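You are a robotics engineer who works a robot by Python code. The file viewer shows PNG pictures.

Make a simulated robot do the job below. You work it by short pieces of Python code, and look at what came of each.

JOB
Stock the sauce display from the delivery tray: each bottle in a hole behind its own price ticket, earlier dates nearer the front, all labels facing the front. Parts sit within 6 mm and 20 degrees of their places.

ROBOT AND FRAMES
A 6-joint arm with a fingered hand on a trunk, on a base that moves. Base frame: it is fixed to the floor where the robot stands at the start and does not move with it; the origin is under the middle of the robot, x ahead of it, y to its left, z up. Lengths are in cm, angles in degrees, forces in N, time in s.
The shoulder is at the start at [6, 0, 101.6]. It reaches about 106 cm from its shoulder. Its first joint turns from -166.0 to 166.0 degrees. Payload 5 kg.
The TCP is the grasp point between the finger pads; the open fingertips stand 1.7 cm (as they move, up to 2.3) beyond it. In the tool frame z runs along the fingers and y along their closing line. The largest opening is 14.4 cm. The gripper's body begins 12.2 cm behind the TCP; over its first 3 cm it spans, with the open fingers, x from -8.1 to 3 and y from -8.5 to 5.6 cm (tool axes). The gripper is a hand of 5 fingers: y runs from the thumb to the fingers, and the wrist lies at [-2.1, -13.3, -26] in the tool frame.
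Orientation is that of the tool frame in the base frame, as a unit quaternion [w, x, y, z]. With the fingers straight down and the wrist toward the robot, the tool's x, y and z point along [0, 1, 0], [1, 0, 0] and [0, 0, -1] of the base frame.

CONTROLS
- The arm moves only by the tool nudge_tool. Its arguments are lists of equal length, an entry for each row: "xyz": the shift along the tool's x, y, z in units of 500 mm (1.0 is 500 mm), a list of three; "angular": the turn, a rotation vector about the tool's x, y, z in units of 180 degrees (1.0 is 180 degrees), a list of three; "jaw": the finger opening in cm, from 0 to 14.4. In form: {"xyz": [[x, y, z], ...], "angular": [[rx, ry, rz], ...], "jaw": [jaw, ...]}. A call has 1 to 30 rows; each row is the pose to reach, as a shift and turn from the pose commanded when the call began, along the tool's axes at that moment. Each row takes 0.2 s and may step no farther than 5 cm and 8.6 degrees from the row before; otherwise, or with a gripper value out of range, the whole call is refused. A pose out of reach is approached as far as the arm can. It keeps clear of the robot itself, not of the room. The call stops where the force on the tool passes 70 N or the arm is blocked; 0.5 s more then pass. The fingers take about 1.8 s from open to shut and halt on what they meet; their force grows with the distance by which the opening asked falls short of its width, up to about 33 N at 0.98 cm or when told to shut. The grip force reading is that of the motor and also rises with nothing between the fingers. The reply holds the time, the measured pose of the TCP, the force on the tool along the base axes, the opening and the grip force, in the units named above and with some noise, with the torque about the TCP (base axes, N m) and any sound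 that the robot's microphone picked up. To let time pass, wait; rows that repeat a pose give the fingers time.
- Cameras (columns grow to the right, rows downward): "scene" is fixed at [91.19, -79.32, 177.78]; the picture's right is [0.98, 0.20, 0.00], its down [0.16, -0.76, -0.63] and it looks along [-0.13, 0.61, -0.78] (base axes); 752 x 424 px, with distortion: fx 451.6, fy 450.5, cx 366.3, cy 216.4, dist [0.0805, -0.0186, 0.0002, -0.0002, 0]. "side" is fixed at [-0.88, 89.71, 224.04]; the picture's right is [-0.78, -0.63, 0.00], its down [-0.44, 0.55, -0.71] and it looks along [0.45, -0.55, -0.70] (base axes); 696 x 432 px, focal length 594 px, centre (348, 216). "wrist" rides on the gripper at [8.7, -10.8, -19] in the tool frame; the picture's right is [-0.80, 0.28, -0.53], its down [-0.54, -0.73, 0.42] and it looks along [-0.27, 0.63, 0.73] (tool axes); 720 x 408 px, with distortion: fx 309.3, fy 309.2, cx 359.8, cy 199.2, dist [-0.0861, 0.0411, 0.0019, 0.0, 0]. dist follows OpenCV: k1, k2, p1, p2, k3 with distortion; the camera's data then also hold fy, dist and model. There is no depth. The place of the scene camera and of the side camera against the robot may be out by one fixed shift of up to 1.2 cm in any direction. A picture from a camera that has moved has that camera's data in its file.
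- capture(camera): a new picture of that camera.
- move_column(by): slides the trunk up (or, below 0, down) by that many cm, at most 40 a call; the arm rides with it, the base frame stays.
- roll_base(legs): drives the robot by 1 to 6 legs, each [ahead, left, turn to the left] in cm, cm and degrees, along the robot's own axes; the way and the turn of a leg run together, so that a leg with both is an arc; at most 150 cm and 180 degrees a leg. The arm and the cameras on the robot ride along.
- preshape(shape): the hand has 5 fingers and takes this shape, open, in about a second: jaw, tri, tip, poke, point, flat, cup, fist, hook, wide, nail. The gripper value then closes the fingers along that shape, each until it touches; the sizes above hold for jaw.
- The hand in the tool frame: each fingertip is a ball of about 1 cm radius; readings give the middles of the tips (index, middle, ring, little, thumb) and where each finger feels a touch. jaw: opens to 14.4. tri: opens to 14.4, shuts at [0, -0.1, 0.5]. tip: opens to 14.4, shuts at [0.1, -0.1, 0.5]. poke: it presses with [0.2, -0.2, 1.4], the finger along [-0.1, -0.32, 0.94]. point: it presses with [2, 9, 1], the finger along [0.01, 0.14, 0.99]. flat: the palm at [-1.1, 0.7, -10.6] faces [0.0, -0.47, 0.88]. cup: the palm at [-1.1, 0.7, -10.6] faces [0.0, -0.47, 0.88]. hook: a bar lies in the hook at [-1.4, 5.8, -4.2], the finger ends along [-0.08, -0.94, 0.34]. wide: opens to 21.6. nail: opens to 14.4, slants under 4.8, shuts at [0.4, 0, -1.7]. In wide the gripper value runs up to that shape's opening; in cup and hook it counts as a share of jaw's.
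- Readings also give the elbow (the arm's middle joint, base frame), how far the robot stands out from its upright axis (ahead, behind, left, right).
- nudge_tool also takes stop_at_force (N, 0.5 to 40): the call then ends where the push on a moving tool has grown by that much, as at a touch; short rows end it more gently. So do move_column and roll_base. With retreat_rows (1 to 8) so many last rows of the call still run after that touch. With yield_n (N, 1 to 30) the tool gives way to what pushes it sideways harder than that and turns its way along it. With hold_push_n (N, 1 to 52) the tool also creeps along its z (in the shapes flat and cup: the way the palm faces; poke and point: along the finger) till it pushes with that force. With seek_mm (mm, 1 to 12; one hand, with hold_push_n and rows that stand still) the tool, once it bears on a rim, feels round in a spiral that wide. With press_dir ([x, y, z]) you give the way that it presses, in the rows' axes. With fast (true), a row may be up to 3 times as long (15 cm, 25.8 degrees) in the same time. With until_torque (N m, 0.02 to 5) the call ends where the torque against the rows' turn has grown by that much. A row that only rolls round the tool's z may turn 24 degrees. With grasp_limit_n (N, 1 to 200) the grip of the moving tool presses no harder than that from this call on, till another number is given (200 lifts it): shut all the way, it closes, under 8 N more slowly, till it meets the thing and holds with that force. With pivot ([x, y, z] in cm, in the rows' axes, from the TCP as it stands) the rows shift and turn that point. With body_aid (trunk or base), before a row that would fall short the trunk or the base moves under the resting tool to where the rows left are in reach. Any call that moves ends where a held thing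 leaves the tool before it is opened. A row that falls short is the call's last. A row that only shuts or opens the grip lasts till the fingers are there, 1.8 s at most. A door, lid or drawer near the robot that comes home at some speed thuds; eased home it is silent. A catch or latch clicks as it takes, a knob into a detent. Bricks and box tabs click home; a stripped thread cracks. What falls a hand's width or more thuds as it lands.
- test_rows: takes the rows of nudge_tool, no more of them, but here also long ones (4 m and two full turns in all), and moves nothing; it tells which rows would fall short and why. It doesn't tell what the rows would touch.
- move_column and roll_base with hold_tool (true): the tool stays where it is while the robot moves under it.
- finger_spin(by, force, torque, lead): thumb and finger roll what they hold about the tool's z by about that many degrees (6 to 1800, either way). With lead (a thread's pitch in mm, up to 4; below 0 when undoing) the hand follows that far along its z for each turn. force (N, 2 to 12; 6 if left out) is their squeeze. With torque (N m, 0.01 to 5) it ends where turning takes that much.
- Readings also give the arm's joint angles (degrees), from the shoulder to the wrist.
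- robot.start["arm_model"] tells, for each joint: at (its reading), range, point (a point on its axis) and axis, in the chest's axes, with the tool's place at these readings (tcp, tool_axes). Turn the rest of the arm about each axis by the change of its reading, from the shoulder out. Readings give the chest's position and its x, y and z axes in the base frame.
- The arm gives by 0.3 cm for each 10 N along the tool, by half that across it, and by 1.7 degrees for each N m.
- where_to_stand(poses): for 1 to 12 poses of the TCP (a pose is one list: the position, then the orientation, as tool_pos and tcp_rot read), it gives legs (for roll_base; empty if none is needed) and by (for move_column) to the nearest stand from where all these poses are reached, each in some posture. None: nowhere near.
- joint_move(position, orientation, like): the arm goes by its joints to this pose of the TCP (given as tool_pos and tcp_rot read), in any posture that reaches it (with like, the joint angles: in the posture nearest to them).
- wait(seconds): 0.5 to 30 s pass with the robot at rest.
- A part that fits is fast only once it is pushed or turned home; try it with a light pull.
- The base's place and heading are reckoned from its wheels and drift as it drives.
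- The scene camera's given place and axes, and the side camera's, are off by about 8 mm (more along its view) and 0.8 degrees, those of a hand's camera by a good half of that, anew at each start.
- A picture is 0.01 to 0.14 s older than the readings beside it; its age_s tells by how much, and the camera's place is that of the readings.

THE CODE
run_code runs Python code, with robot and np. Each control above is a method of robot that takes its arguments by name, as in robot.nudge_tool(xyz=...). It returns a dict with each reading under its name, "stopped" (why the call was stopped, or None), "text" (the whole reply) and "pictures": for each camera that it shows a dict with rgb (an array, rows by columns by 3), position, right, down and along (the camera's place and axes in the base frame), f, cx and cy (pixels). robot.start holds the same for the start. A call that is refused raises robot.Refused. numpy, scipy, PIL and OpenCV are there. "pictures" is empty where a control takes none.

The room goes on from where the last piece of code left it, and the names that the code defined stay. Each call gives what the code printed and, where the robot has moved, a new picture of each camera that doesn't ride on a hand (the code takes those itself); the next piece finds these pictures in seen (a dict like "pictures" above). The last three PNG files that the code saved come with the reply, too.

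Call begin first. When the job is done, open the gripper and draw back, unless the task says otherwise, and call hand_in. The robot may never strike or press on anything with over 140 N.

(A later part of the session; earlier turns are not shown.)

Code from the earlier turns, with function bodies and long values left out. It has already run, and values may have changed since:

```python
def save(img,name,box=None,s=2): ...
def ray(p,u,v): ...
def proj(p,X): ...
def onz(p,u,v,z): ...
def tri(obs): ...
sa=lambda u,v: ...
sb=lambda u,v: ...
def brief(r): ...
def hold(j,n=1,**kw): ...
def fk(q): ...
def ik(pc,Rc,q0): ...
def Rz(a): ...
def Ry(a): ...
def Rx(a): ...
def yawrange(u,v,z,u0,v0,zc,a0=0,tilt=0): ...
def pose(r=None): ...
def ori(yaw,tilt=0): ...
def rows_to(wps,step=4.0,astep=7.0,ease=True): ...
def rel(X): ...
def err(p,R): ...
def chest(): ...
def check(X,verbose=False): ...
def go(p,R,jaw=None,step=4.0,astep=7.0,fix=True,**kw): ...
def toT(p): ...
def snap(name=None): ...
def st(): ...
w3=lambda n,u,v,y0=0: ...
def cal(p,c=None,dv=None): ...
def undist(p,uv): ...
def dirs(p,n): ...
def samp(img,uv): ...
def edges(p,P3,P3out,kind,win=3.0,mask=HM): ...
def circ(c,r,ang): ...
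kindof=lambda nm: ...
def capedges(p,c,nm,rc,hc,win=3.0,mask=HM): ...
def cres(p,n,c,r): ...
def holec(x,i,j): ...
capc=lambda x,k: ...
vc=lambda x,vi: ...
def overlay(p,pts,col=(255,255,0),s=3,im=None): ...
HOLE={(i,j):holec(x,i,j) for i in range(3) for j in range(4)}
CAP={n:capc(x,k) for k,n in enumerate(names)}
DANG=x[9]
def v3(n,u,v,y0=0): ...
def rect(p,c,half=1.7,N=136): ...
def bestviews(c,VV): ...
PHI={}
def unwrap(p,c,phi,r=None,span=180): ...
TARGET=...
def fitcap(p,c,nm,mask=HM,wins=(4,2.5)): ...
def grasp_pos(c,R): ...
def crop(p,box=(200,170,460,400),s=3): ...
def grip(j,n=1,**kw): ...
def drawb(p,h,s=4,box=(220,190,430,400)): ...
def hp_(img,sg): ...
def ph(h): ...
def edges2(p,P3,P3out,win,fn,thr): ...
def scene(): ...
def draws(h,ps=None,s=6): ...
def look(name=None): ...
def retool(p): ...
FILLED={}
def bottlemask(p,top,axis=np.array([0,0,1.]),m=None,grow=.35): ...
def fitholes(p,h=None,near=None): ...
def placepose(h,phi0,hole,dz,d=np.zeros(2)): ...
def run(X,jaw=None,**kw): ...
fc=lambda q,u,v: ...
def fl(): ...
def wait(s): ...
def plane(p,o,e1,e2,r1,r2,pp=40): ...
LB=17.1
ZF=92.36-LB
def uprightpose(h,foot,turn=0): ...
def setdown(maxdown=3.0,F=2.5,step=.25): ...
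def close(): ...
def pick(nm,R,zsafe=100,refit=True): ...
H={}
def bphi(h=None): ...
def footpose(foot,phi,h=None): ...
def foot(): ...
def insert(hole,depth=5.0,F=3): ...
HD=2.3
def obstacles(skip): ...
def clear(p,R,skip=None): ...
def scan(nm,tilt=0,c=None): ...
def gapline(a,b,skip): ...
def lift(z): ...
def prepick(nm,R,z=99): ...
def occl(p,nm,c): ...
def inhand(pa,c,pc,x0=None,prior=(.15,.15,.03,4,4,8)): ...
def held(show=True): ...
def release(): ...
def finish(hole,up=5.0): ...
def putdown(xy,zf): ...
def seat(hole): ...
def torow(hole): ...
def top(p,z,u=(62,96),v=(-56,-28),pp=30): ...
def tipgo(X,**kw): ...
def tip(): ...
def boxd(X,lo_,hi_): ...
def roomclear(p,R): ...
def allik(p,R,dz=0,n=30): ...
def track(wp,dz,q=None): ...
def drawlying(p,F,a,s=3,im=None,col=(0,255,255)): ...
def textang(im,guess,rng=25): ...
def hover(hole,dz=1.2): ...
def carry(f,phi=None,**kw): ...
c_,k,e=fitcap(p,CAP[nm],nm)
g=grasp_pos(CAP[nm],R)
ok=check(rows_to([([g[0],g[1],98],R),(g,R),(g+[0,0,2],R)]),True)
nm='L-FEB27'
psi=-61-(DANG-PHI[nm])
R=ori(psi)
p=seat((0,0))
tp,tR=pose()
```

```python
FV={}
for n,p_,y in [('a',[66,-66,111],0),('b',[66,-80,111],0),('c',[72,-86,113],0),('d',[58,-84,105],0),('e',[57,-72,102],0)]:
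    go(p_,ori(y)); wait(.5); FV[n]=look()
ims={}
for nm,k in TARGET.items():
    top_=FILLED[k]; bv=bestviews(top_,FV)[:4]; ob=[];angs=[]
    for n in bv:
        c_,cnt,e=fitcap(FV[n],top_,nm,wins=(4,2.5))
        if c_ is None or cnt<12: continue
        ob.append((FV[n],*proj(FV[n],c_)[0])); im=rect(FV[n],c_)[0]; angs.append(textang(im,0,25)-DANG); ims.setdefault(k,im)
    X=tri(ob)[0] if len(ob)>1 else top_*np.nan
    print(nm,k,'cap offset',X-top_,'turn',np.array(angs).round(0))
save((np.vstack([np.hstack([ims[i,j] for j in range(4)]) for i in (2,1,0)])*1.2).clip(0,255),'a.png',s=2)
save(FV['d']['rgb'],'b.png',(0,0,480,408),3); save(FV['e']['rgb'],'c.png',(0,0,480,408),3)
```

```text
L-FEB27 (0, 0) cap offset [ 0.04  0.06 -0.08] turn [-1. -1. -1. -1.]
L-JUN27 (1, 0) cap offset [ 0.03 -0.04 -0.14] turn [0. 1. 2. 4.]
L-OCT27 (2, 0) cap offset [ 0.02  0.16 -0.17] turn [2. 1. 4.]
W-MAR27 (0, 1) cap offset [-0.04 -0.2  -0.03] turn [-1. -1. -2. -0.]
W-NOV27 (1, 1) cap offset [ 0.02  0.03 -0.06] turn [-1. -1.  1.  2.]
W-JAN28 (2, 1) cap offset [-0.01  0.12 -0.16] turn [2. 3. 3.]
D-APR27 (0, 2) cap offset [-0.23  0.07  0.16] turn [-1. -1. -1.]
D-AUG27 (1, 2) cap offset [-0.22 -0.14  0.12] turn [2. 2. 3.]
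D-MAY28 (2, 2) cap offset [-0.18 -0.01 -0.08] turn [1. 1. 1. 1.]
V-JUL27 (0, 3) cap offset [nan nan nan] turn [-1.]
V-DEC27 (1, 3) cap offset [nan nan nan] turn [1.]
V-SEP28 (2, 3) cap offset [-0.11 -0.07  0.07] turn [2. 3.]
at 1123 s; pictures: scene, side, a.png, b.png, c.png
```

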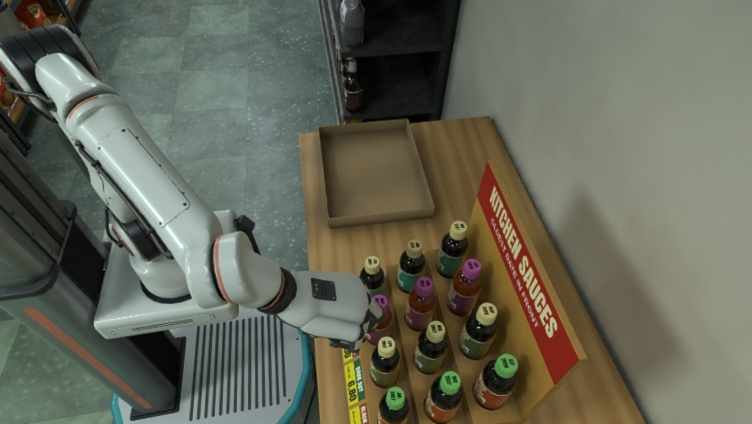

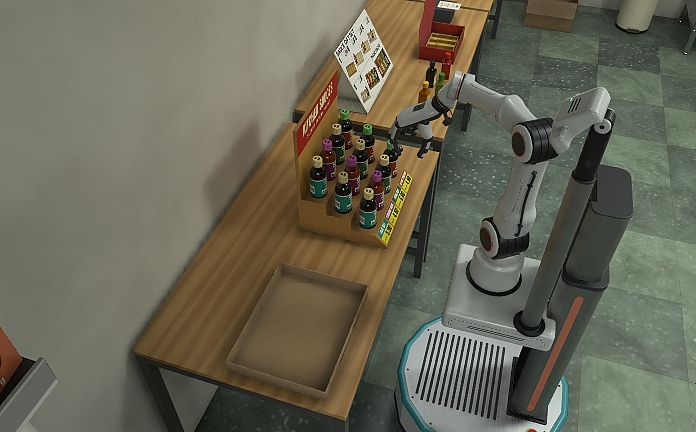

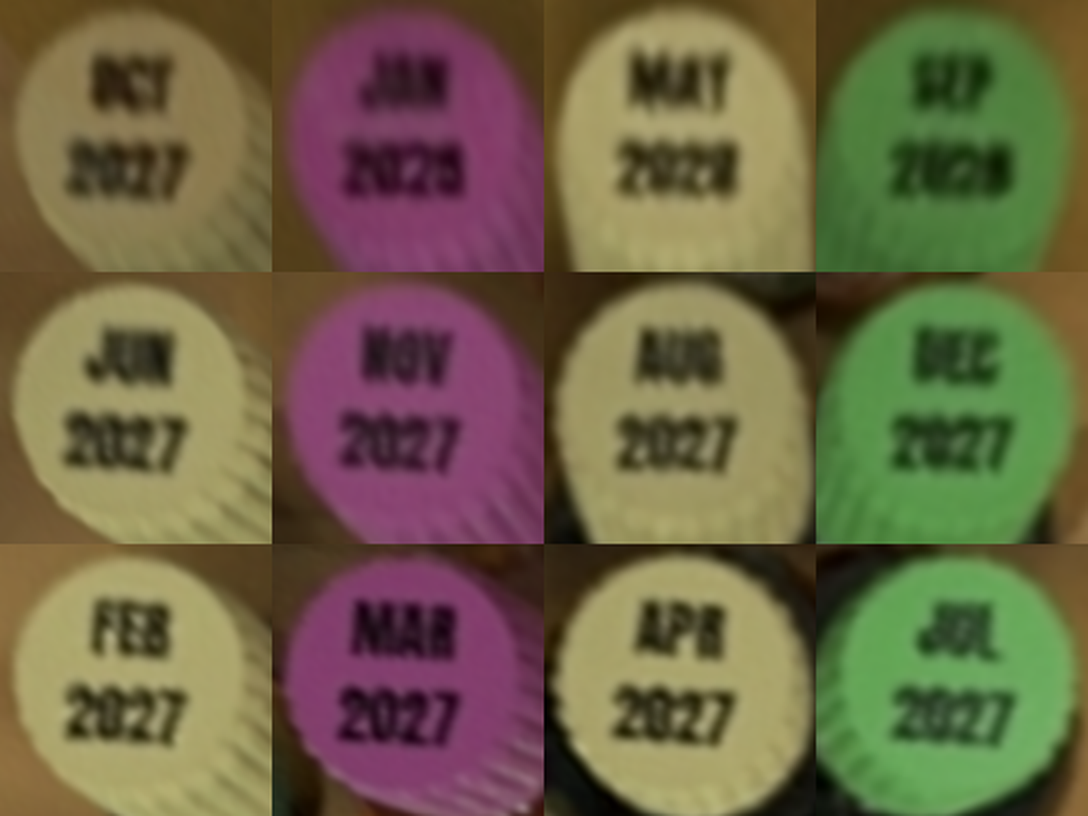

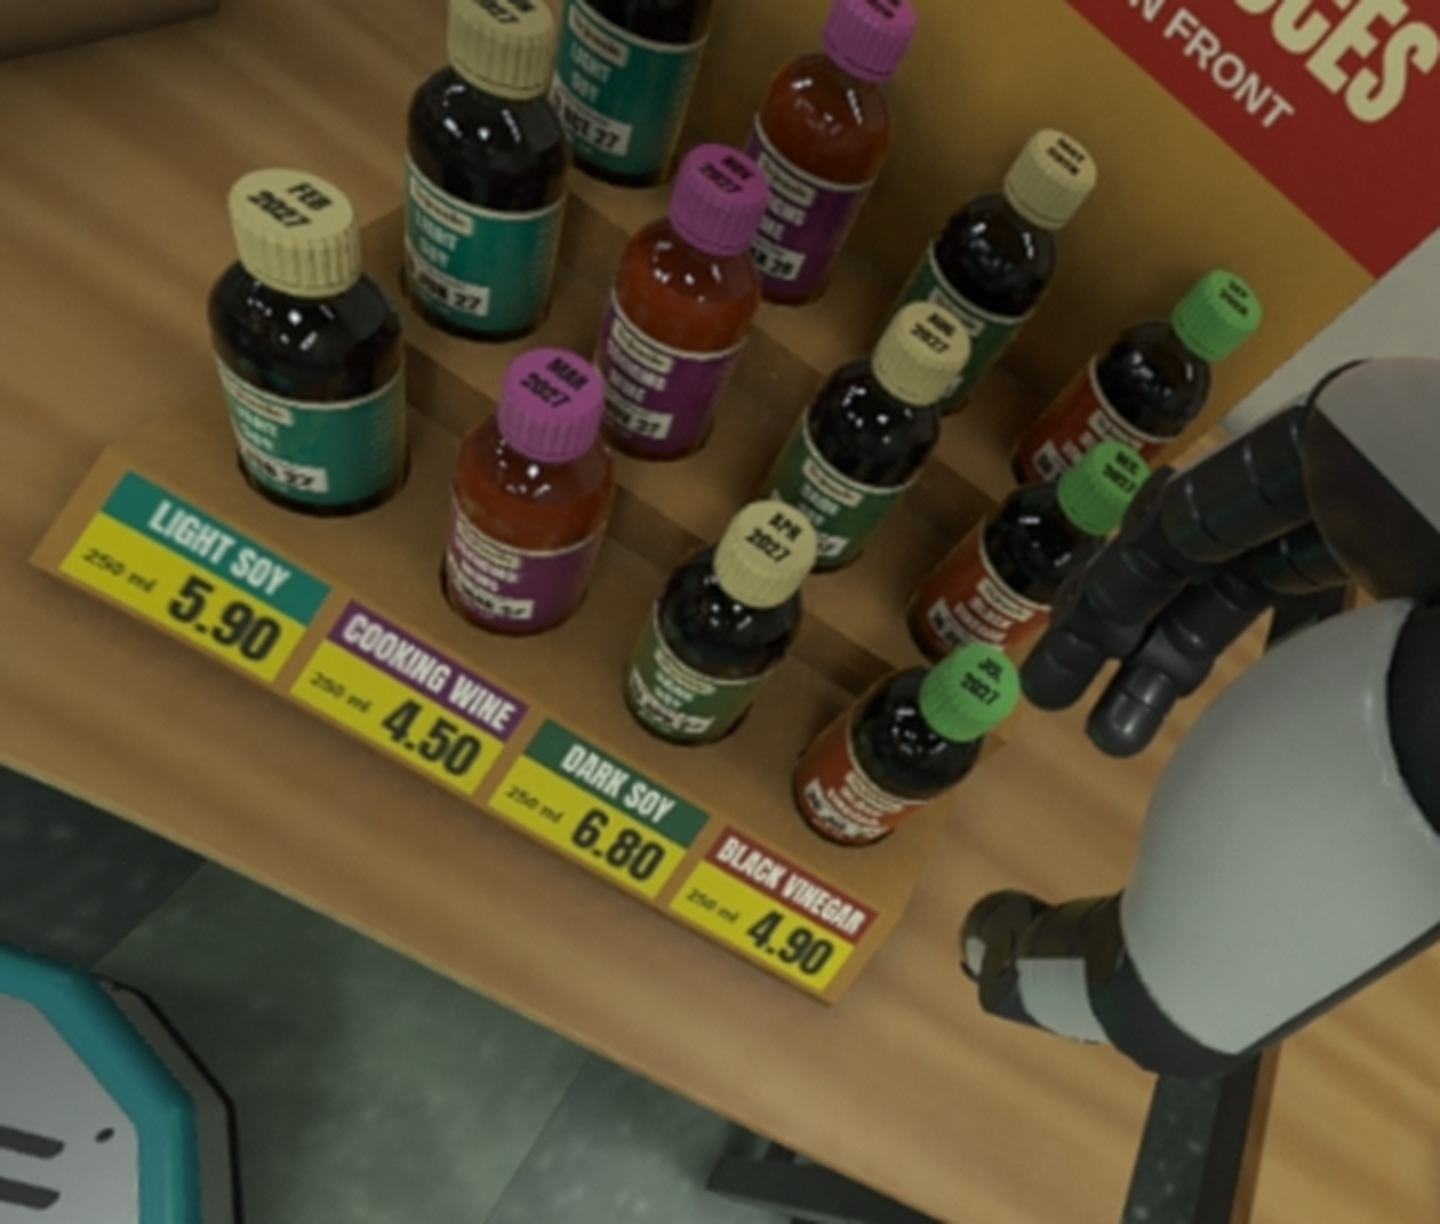

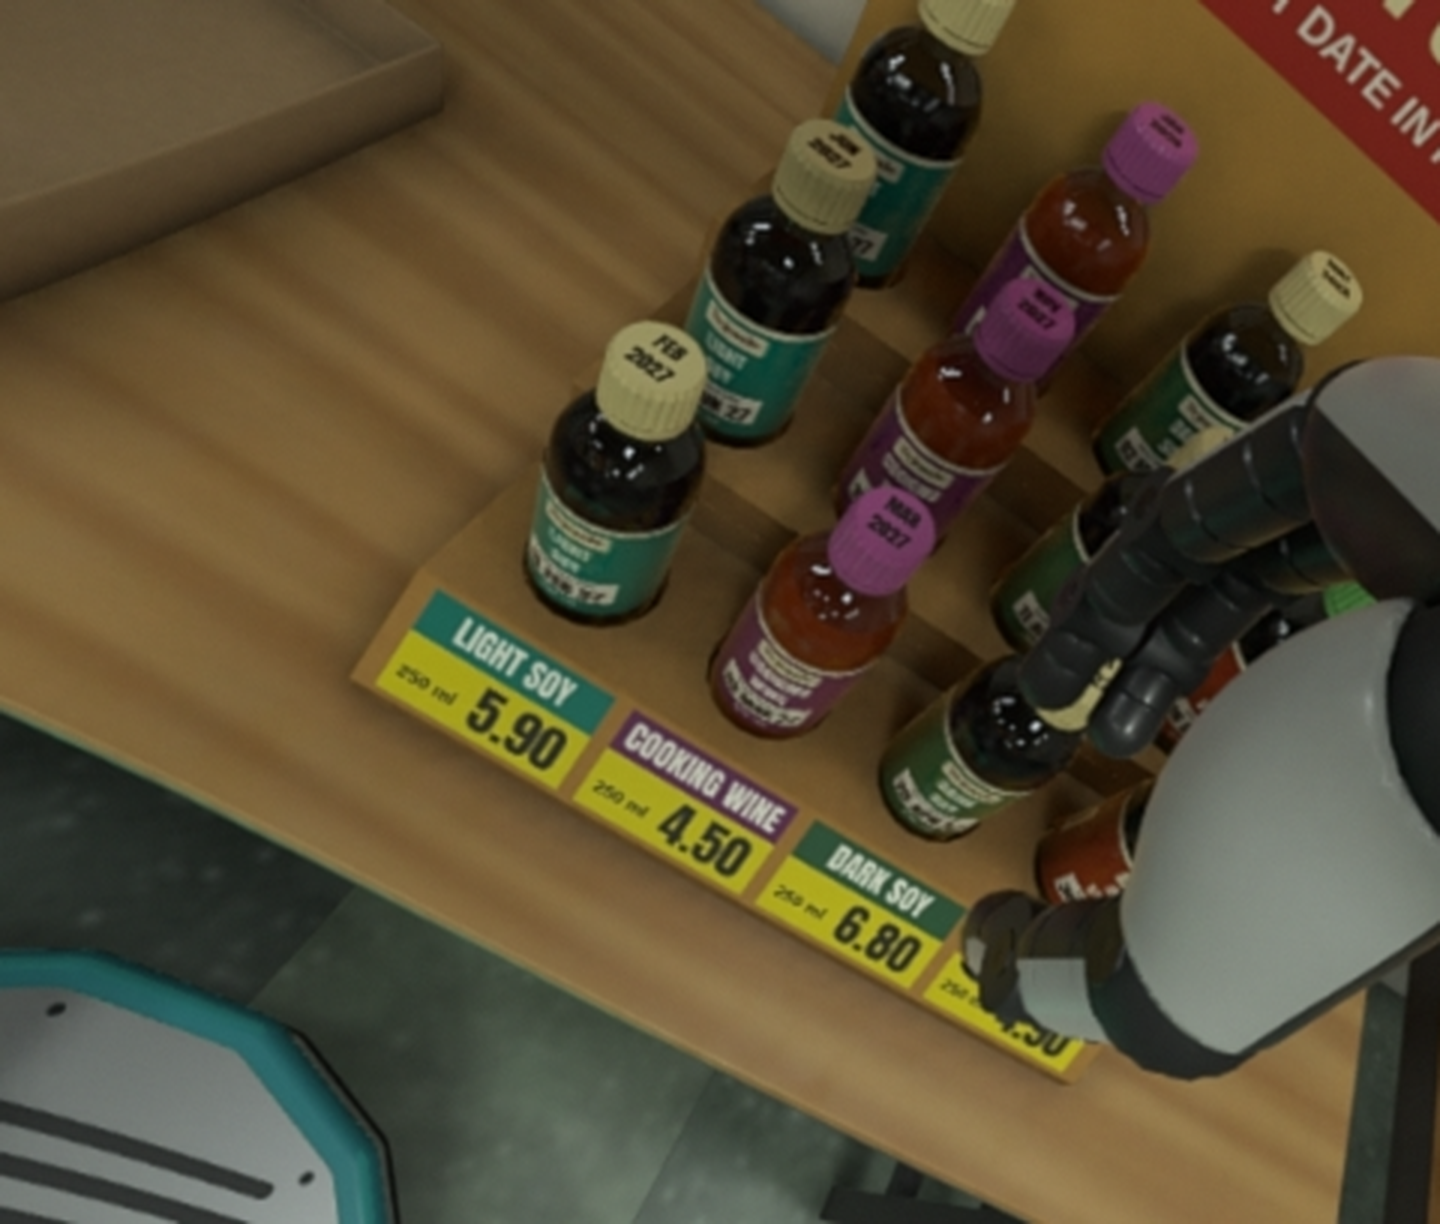

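```python
for n,p_,y in [('f',[66,-92,110],0),('g',[60,-90,106],-20)]:
    go(p_,ori(y)); wait(.5); FV[n]=look()
for nm in ('V-JUL27','V-DEC27'):
    top_=FILLED[TARGET[nm]]; ob=[]
    for n in bestviews(top_,FV):
        c_,cnt,e=fitcap(FV[n],top_,nm,wins=(4,2.5))
        if c_ is not None and cnt>=12: ob.append((FV[n],*proj(FV[n],c_)[0]))
    print(nm,len(ob),tri(ob)[0]-top_)
go([60,-70,116],ori(0)); go([60,-38,120],ori(0)); grip(14,2); wait(2); st()
save(scene()['rgb'],'a.png',(300,100,600,424),3)
```

```text
V-JUL27 3 [-0.16  0.02 -0.15]
V-DEC27 3 [ 0.18 -0.14 -0.1 ]
Traceback (most recent call last):
  File "code65", line 9, in <module>
    go([60,-70,116],ori(0)); go([60,-38,120],ori(0)); grip(14,2); wait(2); st()
                             ~~^^^^^^^^^^^^^^^^^^^^^
  File "code7", line 51, in go
    if e[0]>1.5 or e[1]>4: raise RuntimeError('fell short %s\n%s'%(e,r['text']))
                           ^^^^^^^^^^^^^^^^^^^^^^^^^^^^^^^^^^^^^^^^^^^^^^^^^^^^^
RuntimeError: fell short (np.float64(20.4496704149601), np.float64(0.4138478380488606))
t: 1133.3
tool_pos: [76.62, -33.23, 117.32]
tcp_rot: [-0.003, 0.568, 0.823, -0.002]
wrist_force: [0.2, 0.2, 0.1]
ft_torque: [0.02, -0.01, 0.02]
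grip_width: 4.94
gripper_force: 0.0
shape: tri
fingertips: [[1.35, 3.41, 0.5], [-1.12, 3.49, 0.58], [-3.48, -1.07, -7.89], [-5.23, -1.16, -8.85], [-0.01, -3.59, 0.43]]
joint angles: [36.3, -23.7, 0.0, 108.1, 0.6, 78.7, -62.4]
elbow: [26.09, -28.84, 135.69]
out of reach, approached as far as the arm can: row 5 (row 5: the arm would meet the robot's body; short by 1.0 cm and 0.0 degrees)
joints allow a turn about the tool's z of: [0.0, -80.0]
trunk travel left (down, up): [-42.5, 16.5]
robot x, y, heading: [30.86, -33.75, 20.5]
stands out: [51.9, 31.9, 31.9, 31.9]
chest position: [30.76, -34.08, 101.59]
chest axes: [[0.9361, 0.3518, -0.0001], [-0.3518, 0.9361, -0.0001], [0.0001, 0.0001, 1.0]]
at 1133 s; pictures: scene, side
```

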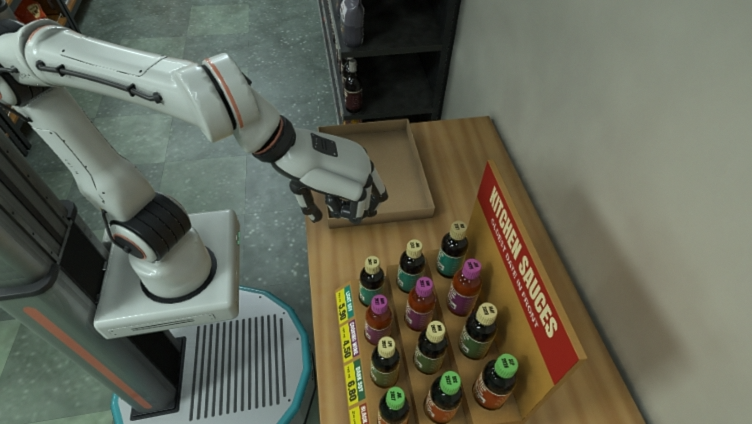

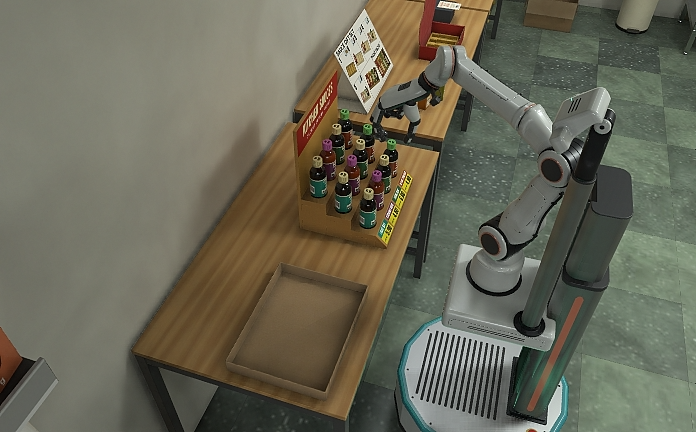

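```python
go([70,-56,118],ori(0)); go([70,-30,118],ori(0)); grip(14,2); wait(2); st()
save(scene()['rgb'],'a.png',(300,100,600,424),3)
```

```text
t 1143.5 pos [ 69.92 -30.01 118.05] z [ 0. -0. -1.] yaw -0.0 F [-0.8, -0.6, -0.2] w 13.78 gf 0.0 q [-17.7, -14.6, 0.0, 99.9, -31.3, 69.9, 1.0] None
at 1144 s; pictures: scene, side, a.png
```

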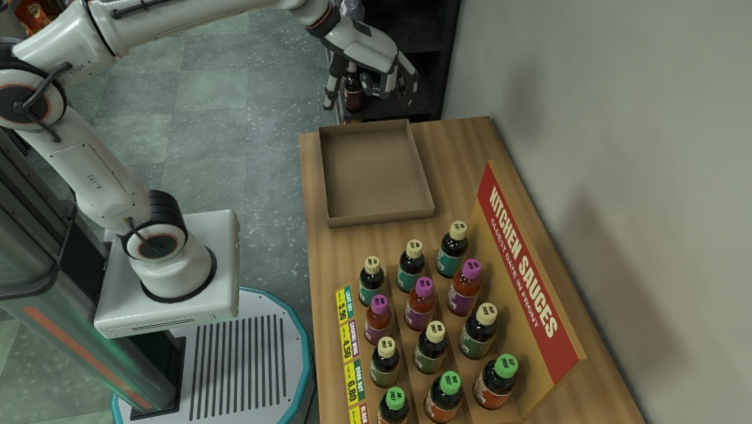

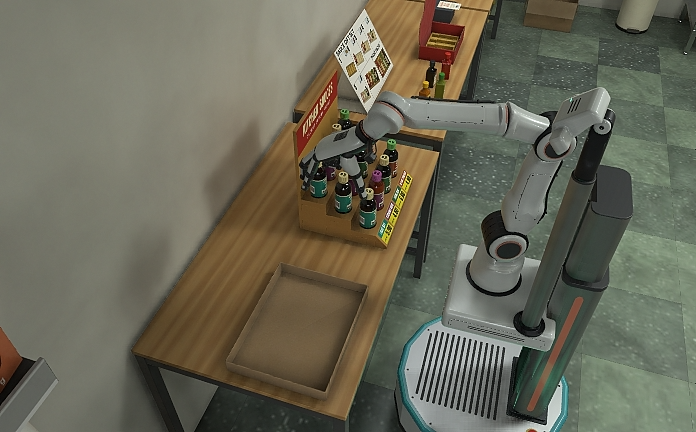

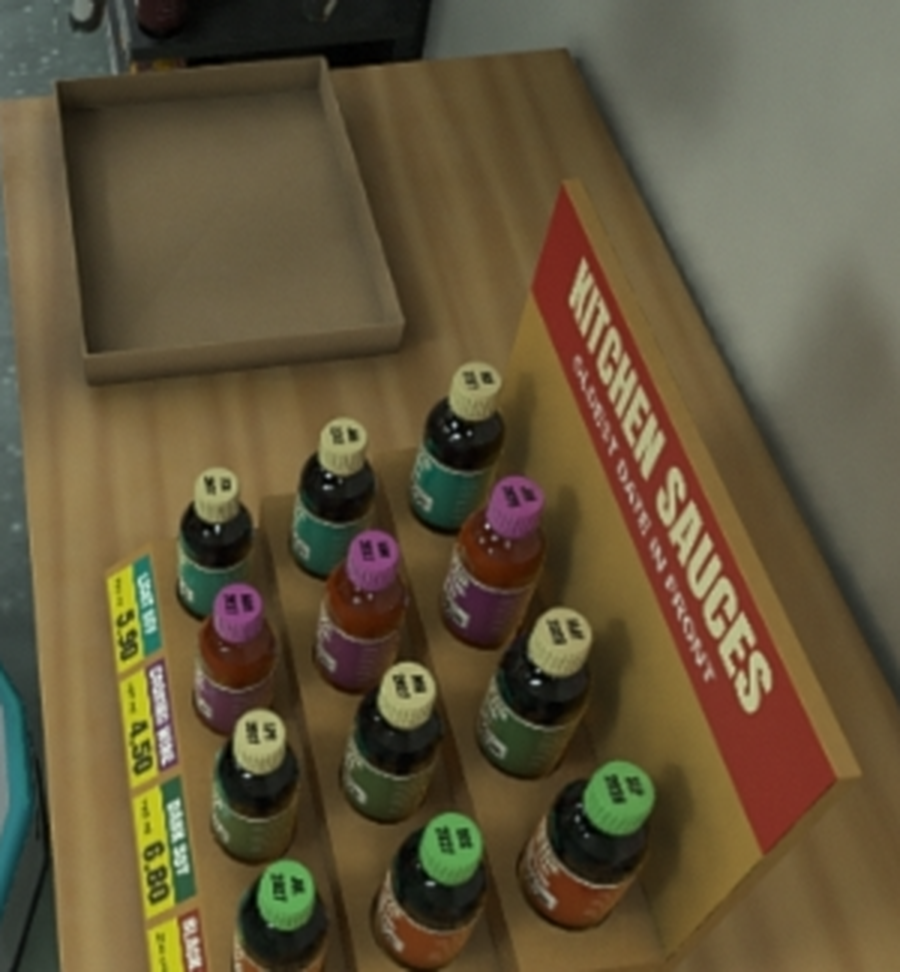

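Request:
hand_in()

```text
Handed in.
```

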